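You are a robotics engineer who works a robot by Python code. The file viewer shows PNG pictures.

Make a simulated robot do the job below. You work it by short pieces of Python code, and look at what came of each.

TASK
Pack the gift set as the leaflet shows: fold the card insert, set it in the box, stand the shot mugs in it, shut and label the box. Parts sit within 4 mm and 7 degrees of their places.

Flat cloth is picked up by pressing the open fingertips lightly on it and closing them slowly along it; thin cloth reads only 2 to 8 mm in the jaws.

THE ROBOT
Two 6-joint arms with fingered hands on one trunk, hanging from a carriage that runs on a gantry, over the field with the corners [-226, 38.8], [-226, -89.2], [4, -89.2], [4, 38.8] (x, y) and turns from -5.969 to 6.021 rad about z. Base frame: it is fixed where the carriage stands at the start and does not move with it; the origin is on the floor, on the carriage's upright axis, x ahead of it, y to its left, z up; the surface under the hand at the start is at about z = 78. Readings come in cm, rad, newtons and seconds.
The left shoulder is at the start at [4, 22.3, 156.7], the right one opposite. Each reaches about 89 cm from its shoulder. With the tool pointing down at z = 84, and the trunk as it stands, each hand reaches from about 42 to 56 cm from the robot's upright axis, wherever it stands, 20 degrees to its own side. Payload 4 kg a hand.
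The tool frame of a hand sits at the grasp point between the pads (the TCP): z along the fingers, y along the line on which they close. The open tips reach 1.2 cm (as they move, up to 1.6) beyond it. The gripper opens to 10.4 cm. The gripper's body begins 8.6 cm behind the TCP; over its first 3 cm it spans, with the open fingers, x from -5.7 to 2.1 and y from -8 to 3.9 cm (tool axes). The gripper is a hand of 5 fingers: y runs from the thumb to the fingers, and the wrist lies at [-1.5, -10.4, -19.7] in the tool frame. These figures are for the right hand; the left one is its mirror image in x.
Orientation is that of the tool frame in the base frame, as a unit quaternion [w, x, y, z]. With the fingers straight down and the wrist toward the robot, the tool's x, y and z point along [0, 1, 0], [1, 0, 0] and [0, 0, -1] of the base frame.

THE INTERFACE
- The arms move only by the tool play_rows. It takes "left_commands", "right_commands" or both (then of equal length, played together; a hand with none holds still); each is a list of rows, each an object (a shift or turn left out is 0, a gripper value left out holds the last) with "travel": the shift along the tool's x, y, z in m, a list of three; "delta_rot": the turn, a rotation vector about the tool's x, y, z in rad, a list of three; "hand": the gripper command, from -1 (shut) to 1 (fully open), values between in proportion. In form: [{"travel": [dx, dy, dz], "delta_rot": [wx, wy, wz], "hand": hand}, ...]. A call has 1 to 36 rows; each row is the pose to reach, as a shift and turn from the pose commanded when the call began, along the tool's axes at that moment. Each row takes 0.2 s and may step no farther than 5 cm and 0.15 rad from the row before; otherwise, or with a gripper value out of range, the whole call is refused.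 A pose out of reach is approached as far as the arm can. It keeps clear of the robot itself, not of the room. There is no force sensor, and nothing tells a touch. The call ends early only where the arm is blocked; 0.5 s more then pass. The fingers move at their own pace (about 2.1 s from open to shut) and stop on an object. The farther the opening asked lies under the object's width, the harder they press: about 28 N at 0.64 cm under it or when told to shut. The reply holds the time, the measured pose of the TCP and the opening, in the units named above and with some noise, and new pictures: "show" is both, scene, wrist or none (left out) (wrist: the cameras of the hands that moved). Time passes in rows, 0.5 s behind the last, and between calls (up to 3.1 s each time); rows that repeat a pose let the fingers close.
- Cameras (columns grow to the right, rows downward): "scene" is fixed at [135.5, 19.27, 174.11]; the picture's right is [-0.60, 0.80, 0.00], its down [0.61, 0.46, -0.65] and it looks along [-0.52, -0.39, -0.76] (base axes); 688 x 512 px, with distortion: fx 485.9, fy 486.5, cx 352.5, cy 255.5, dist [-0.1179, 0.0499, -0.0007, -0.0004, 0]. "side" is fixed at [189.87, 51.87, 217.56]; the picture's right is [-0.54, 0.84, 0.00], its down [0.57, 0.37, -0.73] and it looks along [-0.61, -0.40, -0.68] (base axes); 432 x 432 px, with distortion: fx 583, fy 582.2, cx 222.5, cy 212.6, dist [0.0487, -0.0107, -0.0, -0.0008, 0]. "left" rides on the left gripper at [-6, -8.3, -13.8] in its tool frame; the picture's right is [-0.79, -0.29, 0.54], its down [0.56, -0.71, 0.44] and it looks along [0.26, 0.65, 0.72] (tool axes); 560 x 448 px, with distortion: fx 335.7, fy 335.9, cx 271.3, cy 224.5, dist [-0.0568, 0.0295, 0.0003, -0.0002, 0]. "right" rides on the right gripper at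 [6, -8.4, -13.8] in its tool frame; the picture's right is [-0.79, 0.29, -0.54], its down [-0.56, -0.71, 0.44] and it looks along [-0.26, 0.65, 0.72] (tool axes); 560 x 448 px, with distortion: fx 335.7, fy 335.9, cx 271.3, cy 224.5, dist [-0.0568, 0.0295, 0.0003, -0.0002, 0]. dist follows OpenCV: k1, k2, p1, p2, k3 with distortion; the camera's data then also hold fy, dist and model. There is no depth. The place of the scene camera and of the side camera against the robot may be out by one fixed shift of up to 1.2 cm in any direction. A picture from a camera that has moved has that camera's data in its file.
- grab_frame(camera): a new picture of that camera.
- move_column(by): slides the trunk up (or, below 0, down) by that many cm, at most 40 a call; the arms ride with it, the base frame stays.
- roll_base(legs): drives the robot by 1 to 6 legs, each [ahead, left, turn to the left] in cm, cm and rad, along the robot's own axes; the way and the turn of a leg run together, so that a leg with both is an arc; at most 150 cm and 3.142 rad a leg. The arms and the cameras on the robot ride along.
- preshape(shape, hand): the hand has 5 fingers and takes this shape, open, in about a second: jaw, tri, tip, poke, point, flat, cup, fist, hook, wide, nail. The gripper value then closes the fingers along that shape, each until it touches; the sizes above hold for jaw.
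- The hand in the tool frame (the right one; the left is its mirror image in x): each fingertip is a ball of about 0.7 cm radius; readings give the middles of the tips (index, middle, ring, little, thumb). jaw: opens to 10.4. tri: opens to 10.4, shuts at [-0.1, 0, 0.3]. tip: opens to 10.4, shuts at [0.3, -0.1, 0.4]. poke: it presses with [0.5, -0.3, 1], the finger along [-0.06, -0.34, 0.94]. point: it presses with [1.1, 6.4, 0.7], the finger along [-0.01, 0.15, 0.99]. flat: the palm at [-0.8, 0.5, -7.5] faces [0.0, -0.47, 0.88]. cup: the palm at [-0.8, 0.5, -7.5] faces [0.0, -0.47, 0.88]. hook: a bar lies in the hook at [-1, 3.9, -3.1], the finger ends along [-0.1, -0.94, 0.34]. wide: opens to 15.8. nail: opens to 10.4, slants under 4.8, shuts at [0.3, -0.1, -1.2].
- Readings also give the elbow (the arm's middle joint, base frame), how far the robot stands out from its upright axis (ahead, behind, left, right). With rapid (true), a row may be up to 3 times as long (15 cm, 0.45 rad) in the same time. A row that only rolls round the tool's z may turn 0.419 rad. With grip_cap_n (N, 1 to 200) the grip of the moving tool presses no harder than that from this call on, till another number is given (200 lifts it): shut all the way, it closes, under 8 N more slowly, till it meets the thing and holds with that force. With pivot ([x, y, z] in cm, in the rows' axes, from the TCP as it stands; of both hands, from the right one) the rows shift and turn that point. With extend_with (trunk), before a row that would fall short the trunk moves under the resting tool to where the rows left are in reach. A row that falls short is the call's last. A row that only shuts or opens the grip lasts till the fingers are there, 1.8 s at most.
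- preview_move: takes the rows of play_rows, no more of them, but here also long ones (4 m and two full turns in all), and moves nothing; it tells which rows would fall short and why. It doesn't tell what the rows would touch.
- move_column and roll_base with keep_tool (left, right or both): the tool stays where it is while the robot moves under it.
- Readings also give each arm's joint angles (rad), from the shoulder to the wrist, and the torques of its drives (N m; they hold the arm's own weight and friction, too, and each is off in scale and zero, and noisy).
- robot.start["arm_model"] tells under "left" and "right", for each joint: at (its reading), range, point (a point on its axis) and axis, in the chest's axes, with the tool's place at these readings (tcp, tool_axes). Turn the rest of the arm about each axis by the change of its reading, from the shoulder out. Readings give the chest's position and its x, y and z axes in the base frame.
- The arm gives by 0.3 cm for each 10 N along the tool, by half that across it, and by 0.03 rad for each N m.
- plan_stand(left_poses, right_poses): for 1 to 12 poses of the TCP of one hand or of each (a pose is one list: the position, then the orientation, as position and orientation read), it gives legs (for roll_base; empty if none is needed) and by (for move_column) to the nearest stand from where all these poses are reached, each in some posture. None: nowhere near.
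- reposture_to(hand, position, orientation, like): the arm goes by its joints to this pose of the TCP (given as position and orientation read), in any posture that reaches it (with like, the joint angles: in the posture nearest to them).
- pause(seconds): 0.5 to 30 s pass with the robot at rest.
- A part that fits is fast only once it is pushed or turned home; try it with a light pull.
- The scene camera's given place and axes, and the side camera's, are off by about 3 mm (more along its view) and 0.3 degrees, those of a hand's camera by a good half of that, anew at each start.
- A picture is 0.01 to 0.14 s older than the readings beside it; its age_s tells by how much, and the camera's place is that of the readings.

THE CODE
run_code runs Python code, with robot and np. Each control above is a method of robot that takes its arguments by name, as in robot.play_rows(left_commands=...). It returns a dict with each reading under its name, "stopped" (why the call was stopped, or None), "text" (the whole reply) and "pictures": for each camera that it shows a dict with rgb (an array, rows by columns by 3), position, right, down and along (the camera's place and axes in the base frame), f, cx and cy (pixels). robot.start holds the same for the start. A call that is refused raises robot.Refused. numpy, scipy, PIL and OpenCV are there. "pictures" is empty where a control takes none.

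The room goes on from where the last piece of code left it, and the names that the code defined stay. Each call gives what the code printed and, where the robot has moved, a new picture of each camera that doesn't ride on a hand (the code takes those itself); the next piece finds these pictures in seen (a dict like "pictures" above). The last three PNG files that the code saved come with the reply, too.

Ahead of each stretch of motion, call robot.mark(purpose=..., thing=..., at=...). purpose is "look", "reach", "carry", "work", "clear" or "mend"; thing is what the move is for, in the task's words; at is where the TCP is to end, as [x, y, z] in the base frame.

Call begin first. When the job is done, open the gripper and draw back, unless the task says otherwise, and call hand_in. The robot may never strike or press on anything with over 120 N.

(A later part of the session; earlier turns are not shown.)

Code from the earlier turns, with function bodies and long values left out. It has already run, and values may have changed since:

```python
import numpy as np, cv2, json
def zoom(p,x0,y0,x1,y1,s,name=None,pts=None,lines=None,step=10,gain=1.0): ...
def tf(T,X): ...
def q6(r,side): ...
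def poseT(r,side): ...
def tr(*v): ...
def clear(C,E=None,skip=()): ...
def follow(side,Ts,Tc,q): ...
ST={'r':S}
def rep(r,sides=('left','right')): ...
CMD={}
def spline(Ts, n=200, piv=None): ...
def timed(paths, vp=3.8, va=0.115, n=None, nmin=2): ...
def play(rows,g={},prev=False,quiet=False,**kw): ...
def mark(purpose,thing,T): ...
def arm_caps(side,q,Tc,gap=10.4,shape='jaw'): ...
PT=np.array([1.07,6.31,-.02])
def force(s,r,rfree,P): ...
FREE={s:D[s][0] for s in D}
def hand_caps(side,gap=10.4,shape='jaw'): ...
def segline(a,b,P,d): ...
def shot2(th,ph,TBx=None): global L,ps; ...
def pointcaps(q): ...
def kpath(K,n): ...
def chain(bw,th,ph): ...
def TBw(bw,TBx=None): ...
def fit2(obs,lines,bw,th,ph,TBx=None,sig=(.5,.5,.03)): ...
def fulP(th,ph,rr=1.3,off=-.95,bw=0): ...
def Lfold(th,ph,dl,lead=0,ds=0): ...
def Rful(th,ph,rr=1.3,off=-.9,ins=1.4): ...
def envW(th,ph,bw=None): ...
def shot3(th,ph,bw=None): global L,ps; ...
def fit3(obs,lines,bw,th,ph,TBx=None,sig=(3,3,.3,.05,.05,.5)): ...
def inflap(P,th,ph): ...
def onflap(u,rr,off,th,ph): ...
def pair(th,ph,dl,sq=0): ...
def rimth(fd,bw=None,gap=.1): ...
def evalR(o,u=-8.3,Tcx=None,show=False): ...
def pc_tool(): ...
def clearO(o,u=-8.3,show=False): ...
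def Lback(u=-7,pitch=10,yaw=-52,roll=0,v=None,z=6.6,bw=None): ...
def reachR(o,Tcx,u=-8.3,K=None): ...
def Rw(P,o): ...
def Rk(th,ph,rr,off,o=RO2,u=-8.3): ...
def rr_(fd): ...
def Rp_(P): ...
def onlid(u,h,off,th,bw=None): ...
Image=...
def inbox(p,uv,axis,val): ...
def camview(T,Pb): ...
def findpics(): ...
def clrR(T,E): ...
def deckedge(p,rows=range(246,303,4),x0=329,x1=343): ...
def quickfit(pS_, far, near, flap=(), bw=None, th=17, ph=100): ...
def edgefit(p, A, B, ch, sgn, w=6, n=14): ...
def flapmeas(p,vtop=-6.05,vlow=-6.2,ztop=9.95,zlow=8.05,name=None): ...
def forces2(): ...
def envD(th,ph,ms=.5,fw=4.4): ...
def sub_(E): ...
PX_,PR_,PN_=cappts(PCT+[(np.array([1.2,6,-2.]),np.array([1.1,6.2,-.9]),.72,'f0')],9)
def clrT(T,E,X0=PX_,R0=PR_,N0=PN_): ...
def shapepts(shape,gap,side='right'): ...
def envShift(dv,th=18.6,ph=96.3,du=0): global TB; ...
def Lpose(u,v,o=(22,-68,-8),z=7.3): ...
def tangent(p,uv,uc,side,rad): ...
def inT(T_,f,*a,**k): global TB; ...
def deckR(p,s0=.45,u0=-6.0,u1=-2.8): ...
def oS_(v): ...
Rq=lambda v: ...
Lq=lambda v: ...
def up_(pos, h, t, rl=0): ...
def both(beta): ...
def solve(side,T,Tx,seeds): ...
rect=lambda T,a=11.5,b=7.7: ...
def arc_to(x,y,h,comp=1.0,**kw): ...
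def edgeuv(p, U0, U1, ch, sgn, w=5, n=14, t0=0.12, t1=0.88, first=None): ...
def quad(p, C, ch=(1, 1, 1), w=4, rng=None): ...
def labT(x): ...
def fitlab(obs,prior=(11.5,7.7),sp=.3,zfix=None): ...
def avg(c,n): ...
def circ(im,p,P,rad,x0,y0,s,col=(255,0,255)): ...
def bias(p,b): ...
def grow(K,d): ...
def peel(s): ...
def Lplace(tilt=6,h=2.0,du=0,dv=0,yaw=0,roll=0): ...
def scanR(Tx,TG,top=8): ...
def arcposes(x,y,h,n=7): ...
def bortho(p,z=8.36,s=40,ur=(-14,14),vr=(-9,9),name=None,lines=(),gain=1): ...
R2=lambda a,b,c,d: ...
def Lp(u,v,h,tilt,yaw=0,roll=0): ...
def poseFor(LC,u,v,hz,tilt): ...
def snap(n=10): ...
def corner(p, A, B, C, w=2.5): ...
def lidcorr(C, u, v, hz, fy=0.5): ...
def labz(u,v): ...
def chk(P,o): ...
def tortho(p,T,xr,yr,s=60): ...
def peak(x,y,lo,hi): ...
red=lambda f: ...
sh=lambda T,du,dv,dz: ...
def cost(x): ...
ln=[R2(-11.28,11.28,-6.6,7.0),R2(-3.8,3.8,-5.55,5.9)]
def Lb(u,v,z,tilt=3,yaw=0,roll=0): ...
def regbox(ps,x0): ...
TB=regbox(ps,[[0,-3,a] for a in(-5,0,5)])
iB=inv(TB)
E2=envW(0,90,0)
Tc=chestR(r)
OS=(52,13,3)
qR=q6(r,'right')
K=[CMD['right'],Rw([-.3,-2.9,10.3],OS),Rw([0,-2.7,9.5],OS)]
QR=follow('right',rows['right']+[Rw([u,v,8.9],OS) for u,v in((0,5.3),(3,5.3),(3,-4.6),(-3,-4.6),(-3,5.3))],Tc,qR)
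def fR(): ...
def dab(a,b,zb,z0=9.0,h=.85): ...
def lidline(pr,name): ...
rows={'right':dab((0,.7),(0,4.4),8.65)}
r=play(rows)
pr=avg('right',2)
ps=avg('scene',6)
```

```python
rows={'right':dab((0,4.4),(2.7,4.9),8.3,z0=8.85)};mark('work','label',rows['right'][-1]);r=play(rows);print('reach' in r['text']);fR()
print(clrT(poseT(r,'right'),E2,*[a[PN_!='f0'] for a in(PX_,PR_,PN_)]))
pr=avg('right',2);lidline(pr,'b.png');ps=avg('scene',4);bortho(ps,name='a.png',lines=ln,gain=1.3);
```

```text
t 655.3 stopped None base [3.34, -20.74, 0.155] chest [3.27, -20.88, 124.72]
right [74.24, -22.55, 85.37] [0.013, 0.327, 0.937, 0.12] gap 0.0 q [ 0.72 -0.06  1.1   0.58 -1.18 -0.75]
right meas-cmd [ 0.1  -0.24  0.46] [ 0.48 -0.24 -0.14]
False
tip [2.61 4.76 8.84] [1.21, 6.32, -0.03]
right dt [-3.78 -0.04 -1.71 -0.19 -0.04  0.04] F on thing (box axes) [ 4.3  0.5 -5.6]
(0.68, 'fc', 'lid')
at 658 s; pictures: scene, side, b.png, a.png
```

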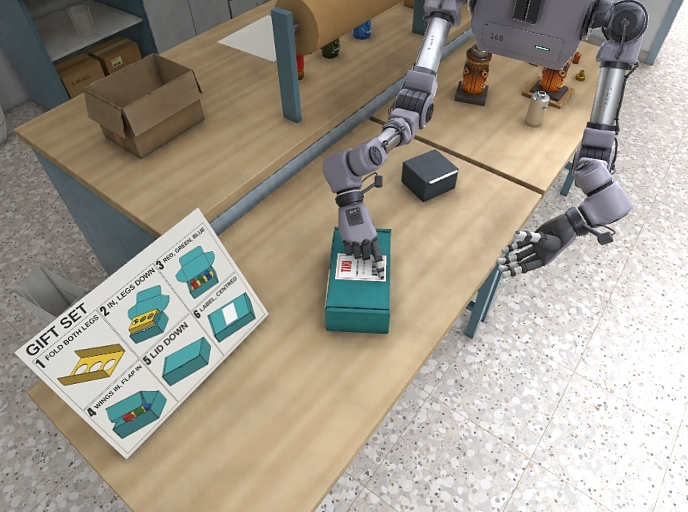

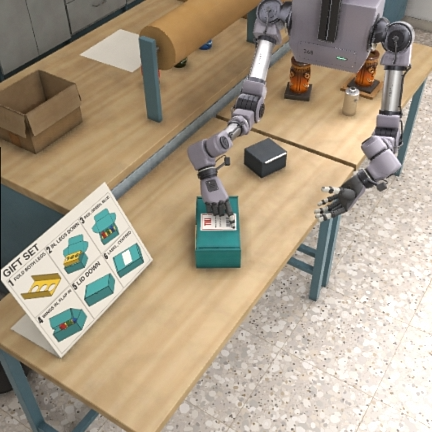

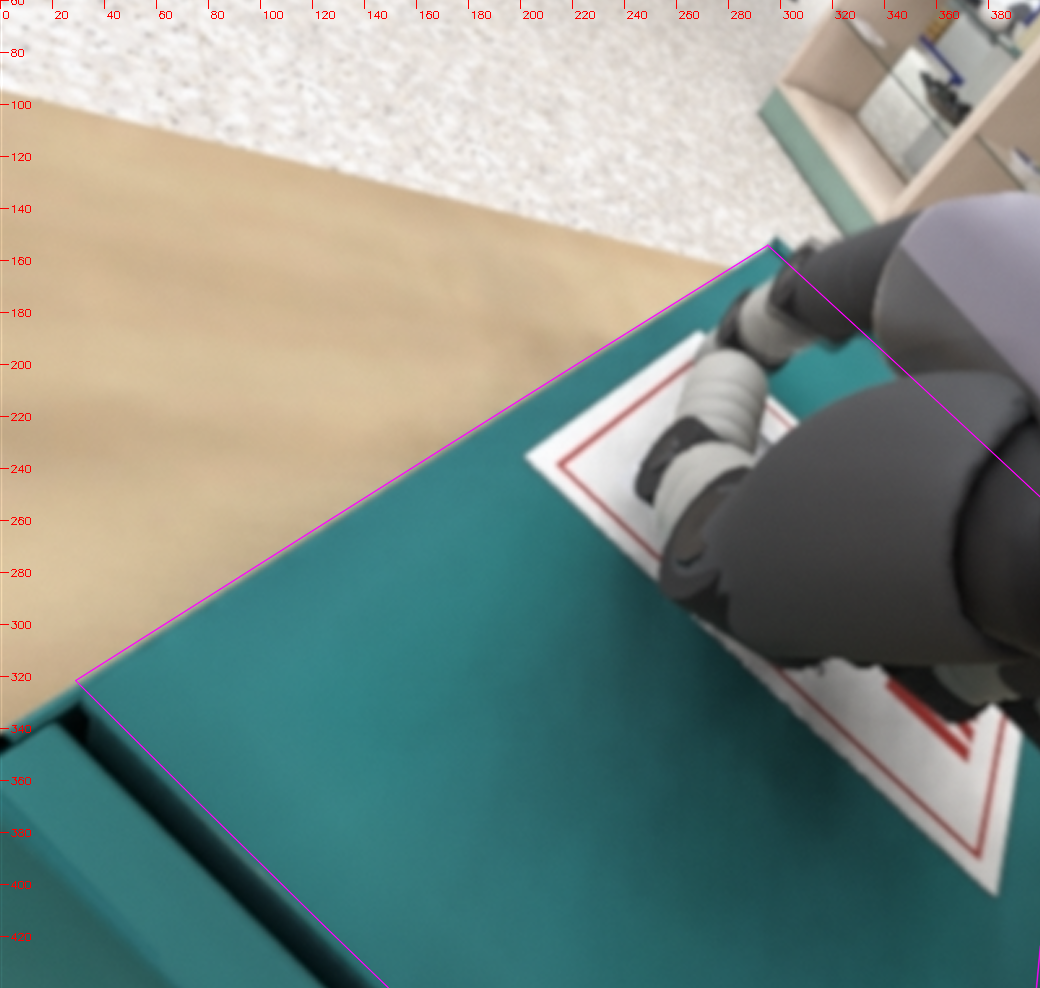

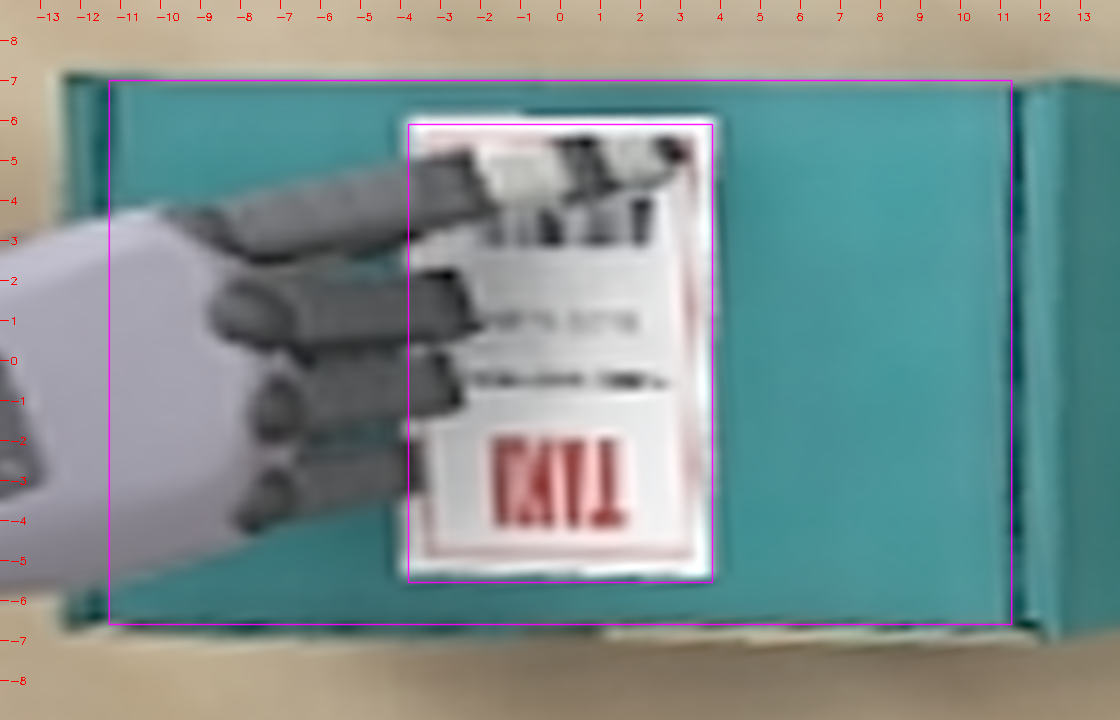

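```python
rows={'right':dab((2.7,4.9),(2.7,1.1),8.45,z0=8.75)+dab((2.7,1.1),(2.7,-3.7),8.62,z0=8.8)};print(follow('right',rows['right'],Tc,q6(ST['r'],'right'))[-1].round(2))
mark('work','label',rows['right'][-1]);r=play(rows);print('reach' in r['text']);fR()
pr=avg('right',2);lidline(pr,'b.png');ps=avg('scene',4);bortho(ps,name='a.png',lines=ln,gain=1.3);
```

```text
[ 0.93  0.09  0.72  0.76 -1.11 -0.94]
t 660.8 stopped None base [3.35, -20.74, 0.157] chest [3.28, -20.85, 124.7]
right [78.94, -29.63, 85.41] [0.012, 0.327, 0.938, 0.118] gap 0.0 q [ 0.93  0.09  0.72  0.76 -1.11 -0.94]
right meas-cmd [ 0.01 -0.17  0.18] [ 0.28 -0.06 -0.09]
False
tip [ 2.58 -3.73  8.85] [1.21, 6.32, -0.03]
right dt [-2.83 -0.63 -0.14 -0.12  0.12  0.08] F on thing (box axes) [ 2.7  0.2 -3.1]
at 663 s; pictures: scene, side, b.png, a.png
```

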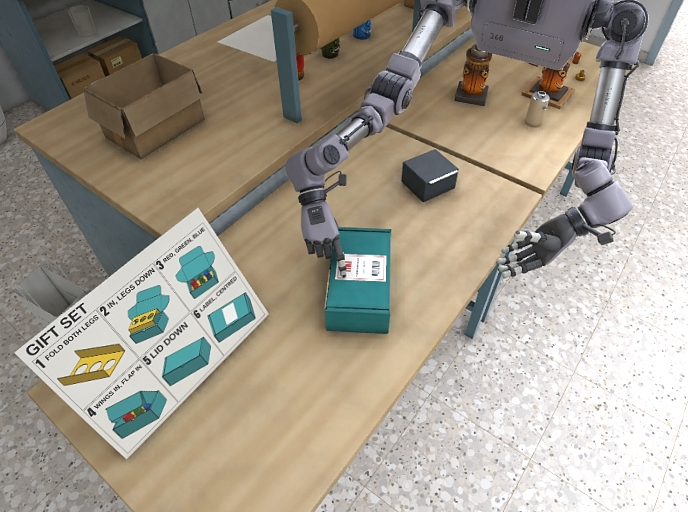

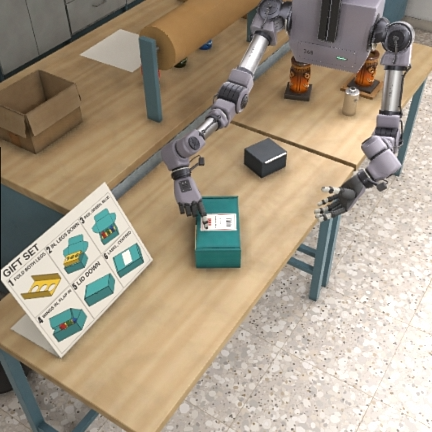

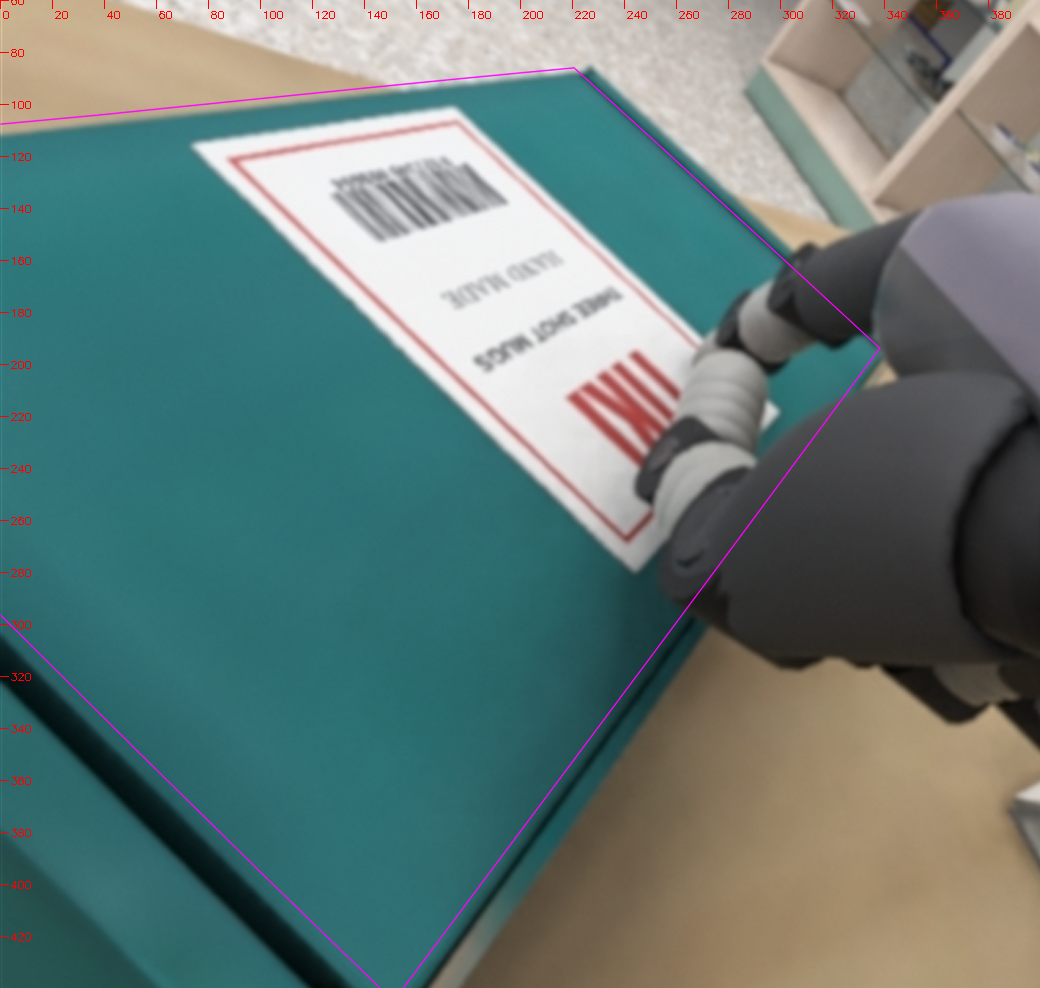

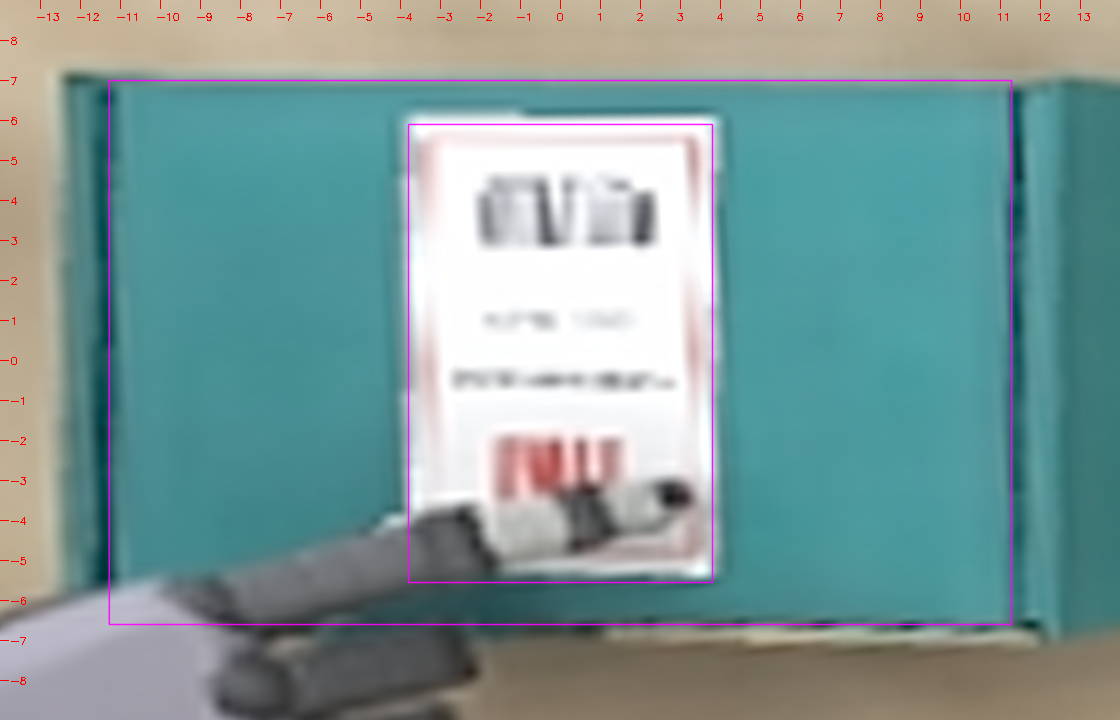

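```python
rows={'right':dab((2.7,-3.7),(-2.7,-3.9),8.62,z0=8.85)+dab((-2.7,-3.9),(-2.7,.8),8.45,z0=8.85)+dab((-2.7,.8),(-2.7,4.9),8.35,z0=8.8)}
up=[Rw([-2.7,4.9,9.4],OS),Rw([-3,4.6,10.8],OS),Rw([-4,3.4,12.8],OS),Rw([-5.2,2,14.4],OS),Rw([-5.8,1.4,15],OS)]
Q=follow('right',rows['right']+up,Tc,q6(ST['r'],'right'));print(Q[:,1].min().round(2),Q[-1].round(2))
mark('work','label',rows['right'][-1]);r=play(rows);print('reach' in r['text']);fR()
mark('clear','label',up[-1]);r=play({'right':up});print('reach' in r['text'])
pr=avg('right',4);zoom(pr,0,0,560,448,2,'b.png',step=50);ps=avg('scene',16);bortho(ps,name='a.png',lines=ln,gain=1.3);bortho(pr,name='c.png',lines=ln,gain=1.3);
```

```text
-0.02 [ 0.56  0.1   1.57  0.68 -1.46 -0.59]
t 667.2 stopped None base [3.35, -20.74, 0.157] chest [3.29, -20.85, 124.71]
right [69.77, -25.46, 85.28] [0.014, 0.326, 0.938, 0.12] gap 0.0 q [ 0.55 -0.02  1.39  0.59 -1.29 -0.69]
right meas-cmd [ 0.12 -0.14  0.32] [ 0.42 -0.36 -0.  ]
False
tip [-2.62  4.88  8.85] [1.21, 6.45, -0.1]
right dt [-3.87 -0.2  -1.6  -0.04 -0.33 -0.  ] F on thing (box axes) [ 2.6  1.2 -4.8]
t 668.9 stopped None base [3.35, -20.73, 0.157] chest [3.27, -20.83, 124.7]
right [69.05, -30.16, 91.77] [0.013, 0.327, 0.938, 0.114] gap 9.58 q [ 0.56  0.1   1.57  0.68 -1.46 -0.58]
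right meas-cmd [ 0.02 -0.2   0.16] [-0.18 -0.01 -0.11]
False
at 676 s; pictures: scene, side, b.png, a.png, c.png
```

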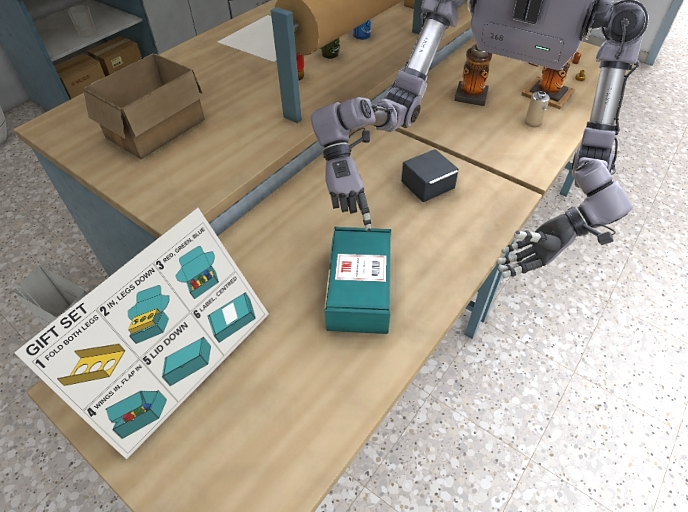

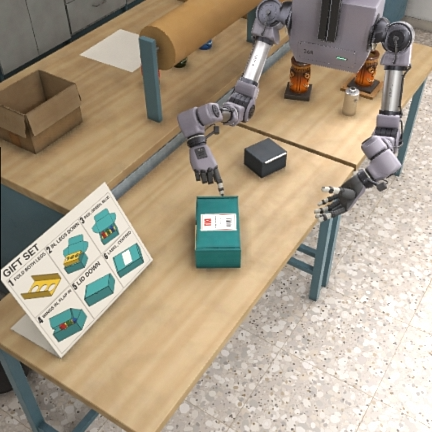

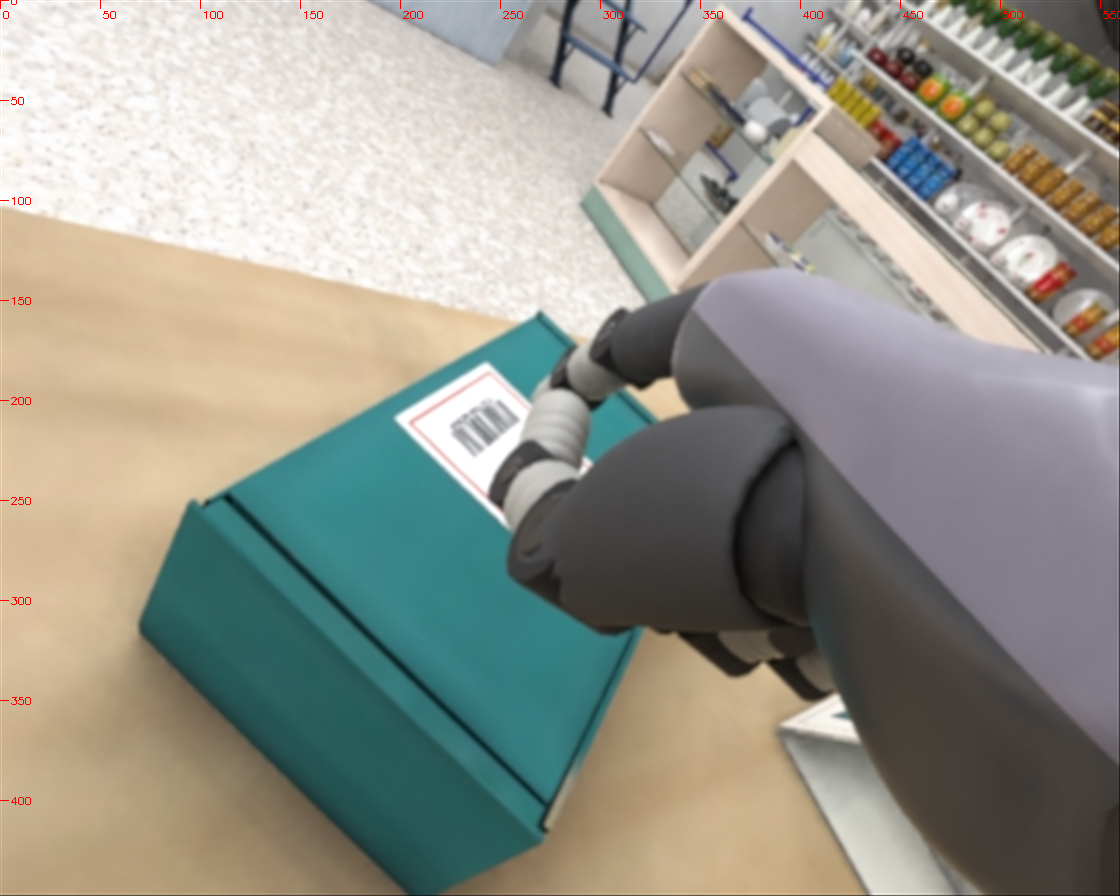

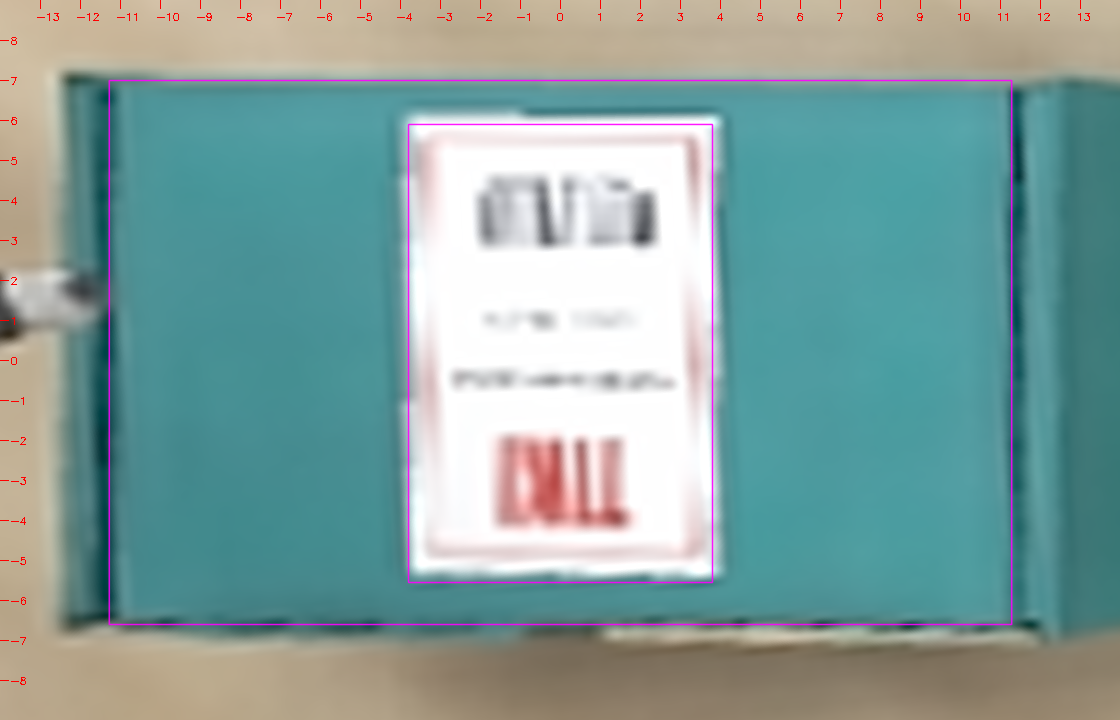

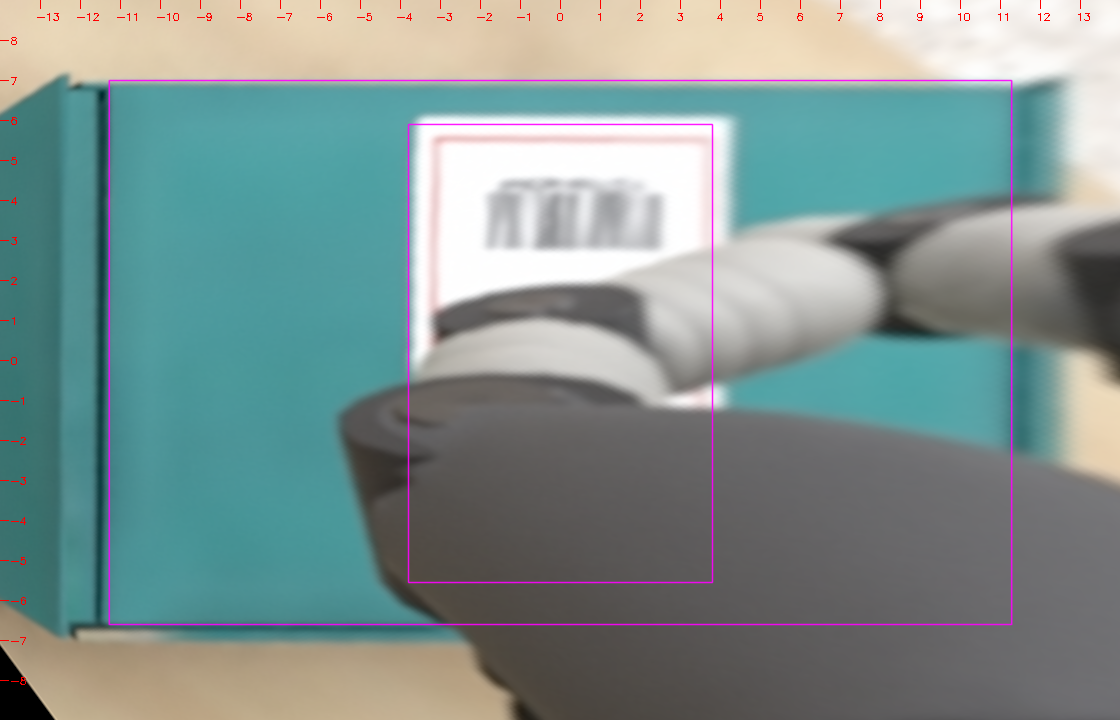

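```python
pd=avg('side',10)
for nm,p in(('scene',ps),('side',pd)):
    f,us,vs,_=bortho(p,z=8.42,s=50,ur=(-13,13),vr=(-8.5,8.5));teal=f[...,1]-f[...,0];G=f[...,1];R_=f[...,0]
    bk=[];fr_=[]
    for a,b in((-10,-5),(5,10)):
        g=np.gradient(teal[:,(us>a)&(us<b)].mean(1));bk.append(peak(vs,g,6.3,7.8));fr_.append(peak(vs,-g,-7.3,-5.9))
    g=np.gradient(R_[:,np.abs(us)<3].mean(1));lb,lf=peak(vs,g,5.7,6.5),peak(vs,-g,-5.9,-5.0)
    e=[]
    for a,b in((-4.5,-2),(2.5,5)):
        g=np.gradient(R_[(vs>a)&(vs<b)].mean(0));e.append((peak(us,g,-4.5,-3.4),peak(us,-g,3.4,4.5)))
    g=np.gradient(G[(vs>-5)&(vs<-1)].mean(0));lu=(peak(us,g,-11.6,-10.8),peak(us,-g,10.8,11.6))
    print(nm,'lid v',bk,fr_,'centre',np.mean(bk+fr_).round(2),'label v',lb,lf,'centre',round((lb+lf)/2,2),'| lid u',lu,'label u',e,'angle',round(np.degrees((np.mean(e[0])-np.mean(e[1]))/7),1))
Image.fromarray(cv2.resize(ps['rgb'],None,fx=1.7,fy=1.7,interpolation=cv2.INTER_CUBIC)).save('s.png')
r0=robot.grab_frame(camera='scene');print(r0.get('time'),r0['text'][:120])
```

```text
scene lid v [7.04, 6.95] [-6.9, -6.64] centre 0.11 label v 6.07 -5.33 centre 0.37 | lid u (-11.09, 11.23) label u [(-3.75, 3.95), (-3.83, 3.88)] angle 0.6
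side lid v [6.89, 6.86] [-6.85, -6.63] centre 0.07 label v 6.01 -5.34 centre 0.33 | lid u (-11.02, 10.99) label u [(-3.77, 4.01), (-4.02, 4.16)] angle 0.4
None taken
at 682 s; pictures: s.png
```

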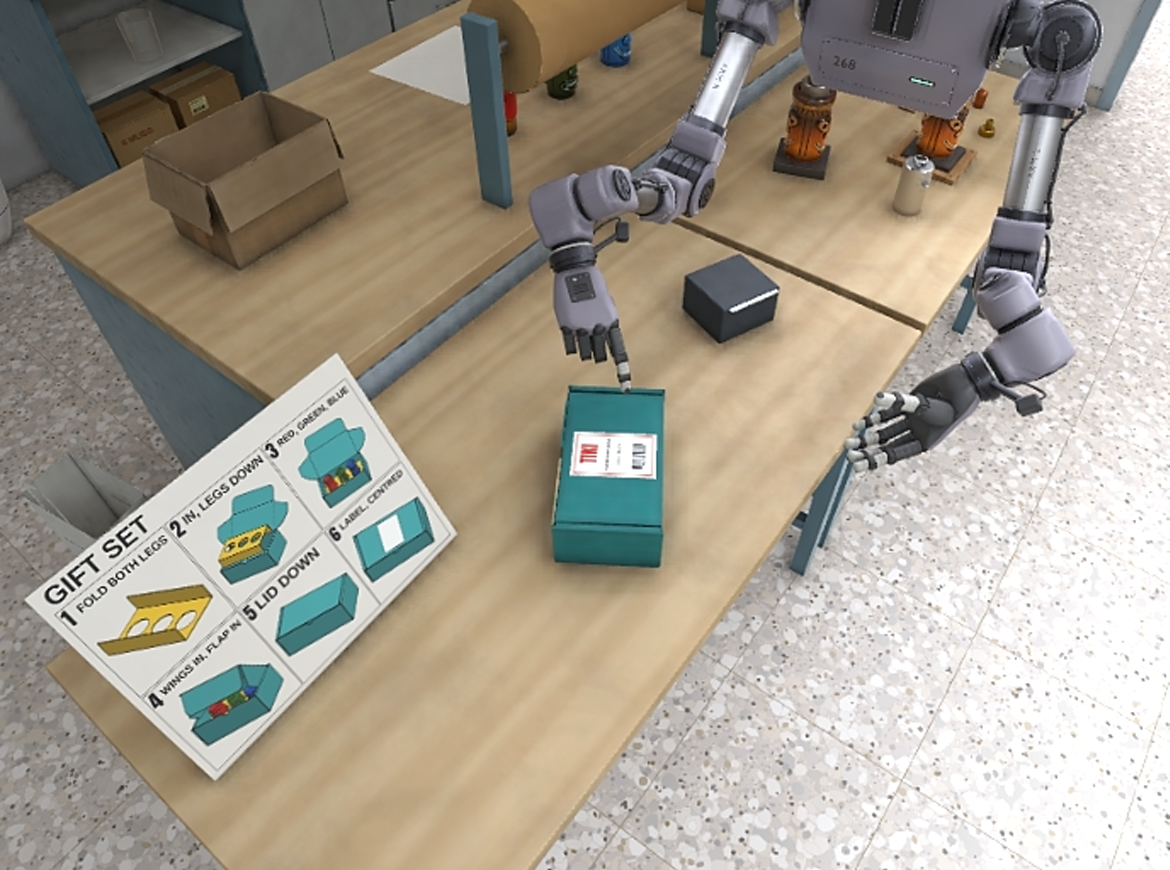

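```python
T0=CMD['right'].copy();T1=tr(-9,-6,10)@T0
rows=timed({'right':spline([T0,tr(-3,-2,5)@T0,T1])},vp=3.5);Q=follow('right',rows['right'],Tc,q6(ST['r'],'right'))
print(Q[-1].round(2),clear(arm_caps('right',Q[-1],Tc,10.4,'jaw'),E2))
assert Q is not None and clear(arm_caps('right',Q[-1],Tc,10.4,'jaw'),E2)[0][0]>4
mark('clear','box',T1);r=play(rows);print('reach' in r['text'])
r=rep(robot.preshape(shape='jaw',hand='right'))
ps=avg('scene',8);pr=avg('right',2);bortho(ps,name='a.png',lines=ln,gain=1.3);zoom(pr,0,0,560,448,2,'b.png',step=50);
```

```text
[ 0.44  0.39  2.08  0.95 -1.65 -0.23] [(7.2, 'elbow', 'roll'), (9.9, 'elbow', 'counter'), (12.1, 'elbow', 'post')]
t 684.0 stopped None base [3.35, -20.74, 0.157] chest [3.27, -20.84, 124.7]
right [60.19, -36.17, 101.57] [0.013, 0.327, 0.938, 0.114] gap 9.58 q [ 0.44  0.39  2.08  0.95 -1.65 -0.24]
right meas-cmd [ 0.16 -0.21 -0.04] [-0.18 -0.01 -0.11]
False
t 685.0 stopped None base [3.35, -20.74, 0.157] chest [3.27, -20.83, 124.7]
left [61.64, 5.46, 95.63] [-0.278, 0.277, -0.65, 0.65] gap 9.75 q [ 0.37  0.15  1.81  0.84 -1.49  2.45]
right [60.18, -36.19, 101.55] [0.013, 0.327, 0.938, 0.115] gap 9.36 q [ 0.44  0.39  2.08  0.95 -1.65 -0.24]
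at 688 s; pictures: scene, side, a.png, b.png
```

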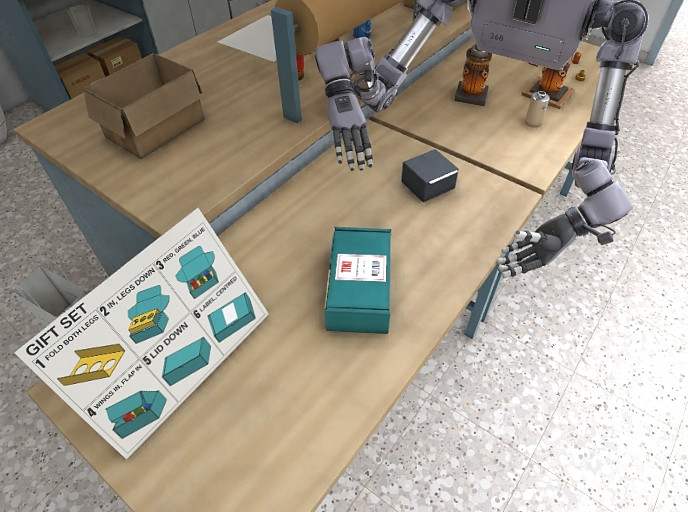

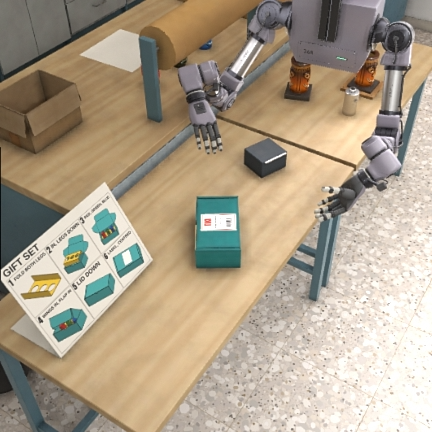

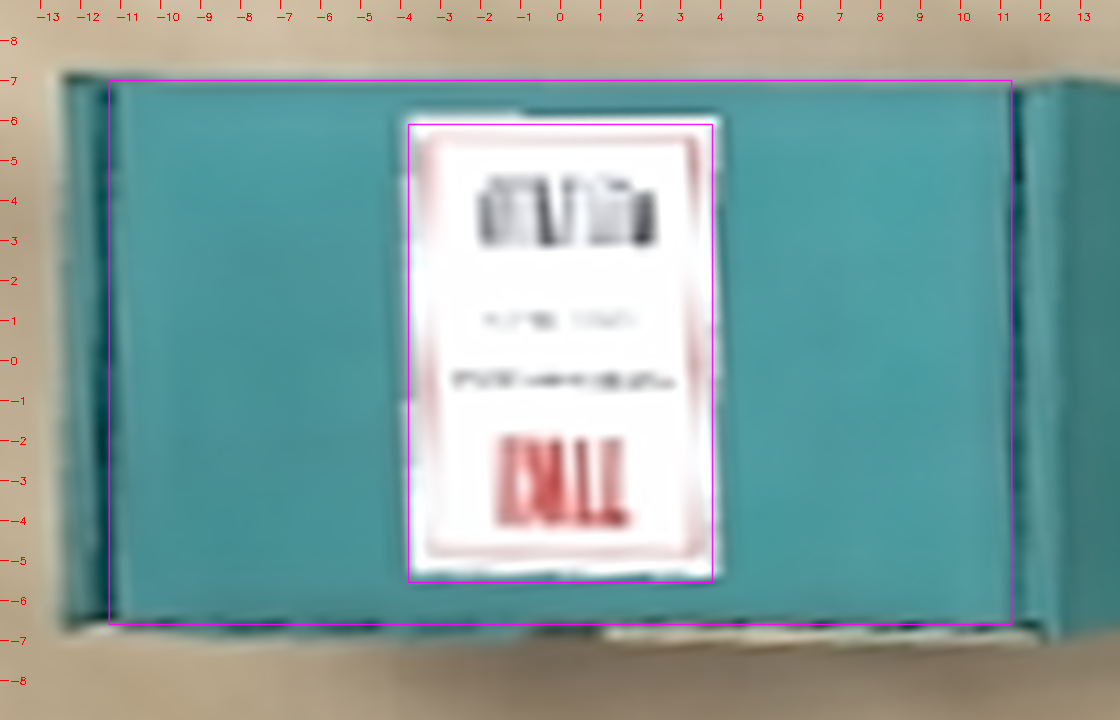

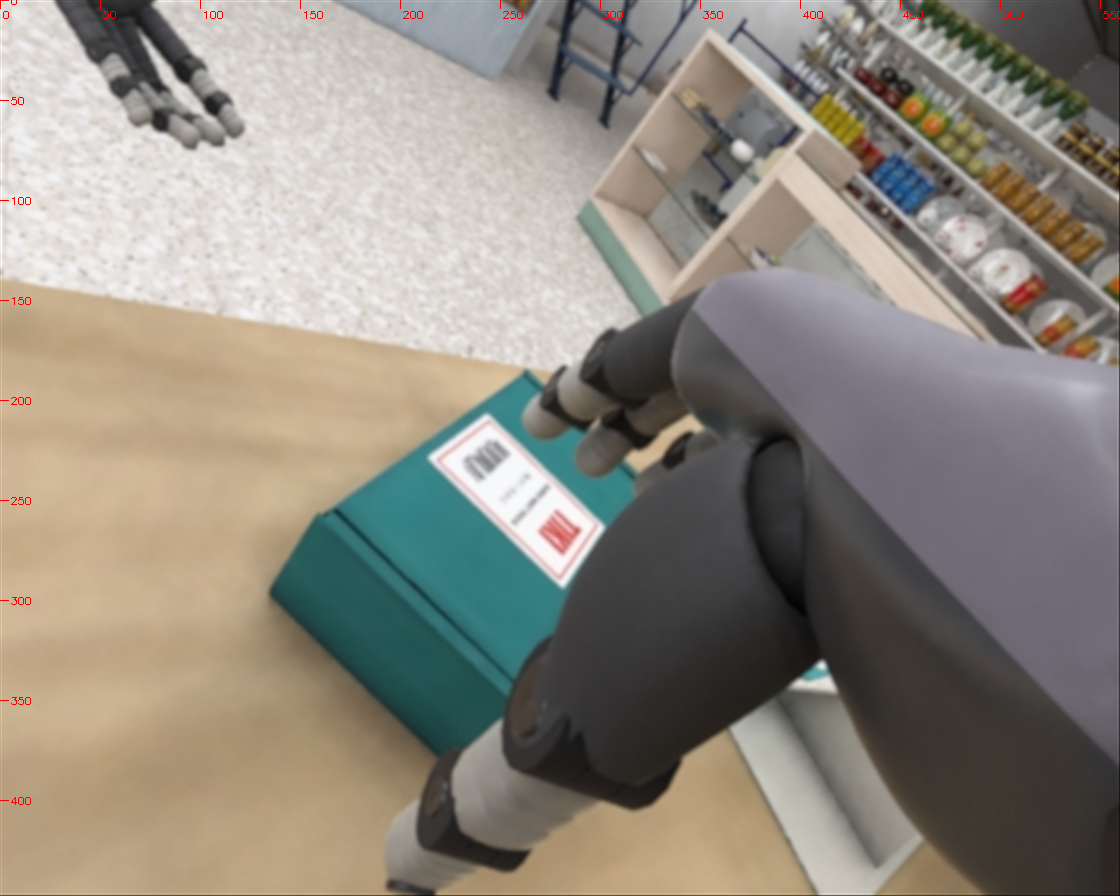

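Request:
hand_in()

```text
Handed in.
```

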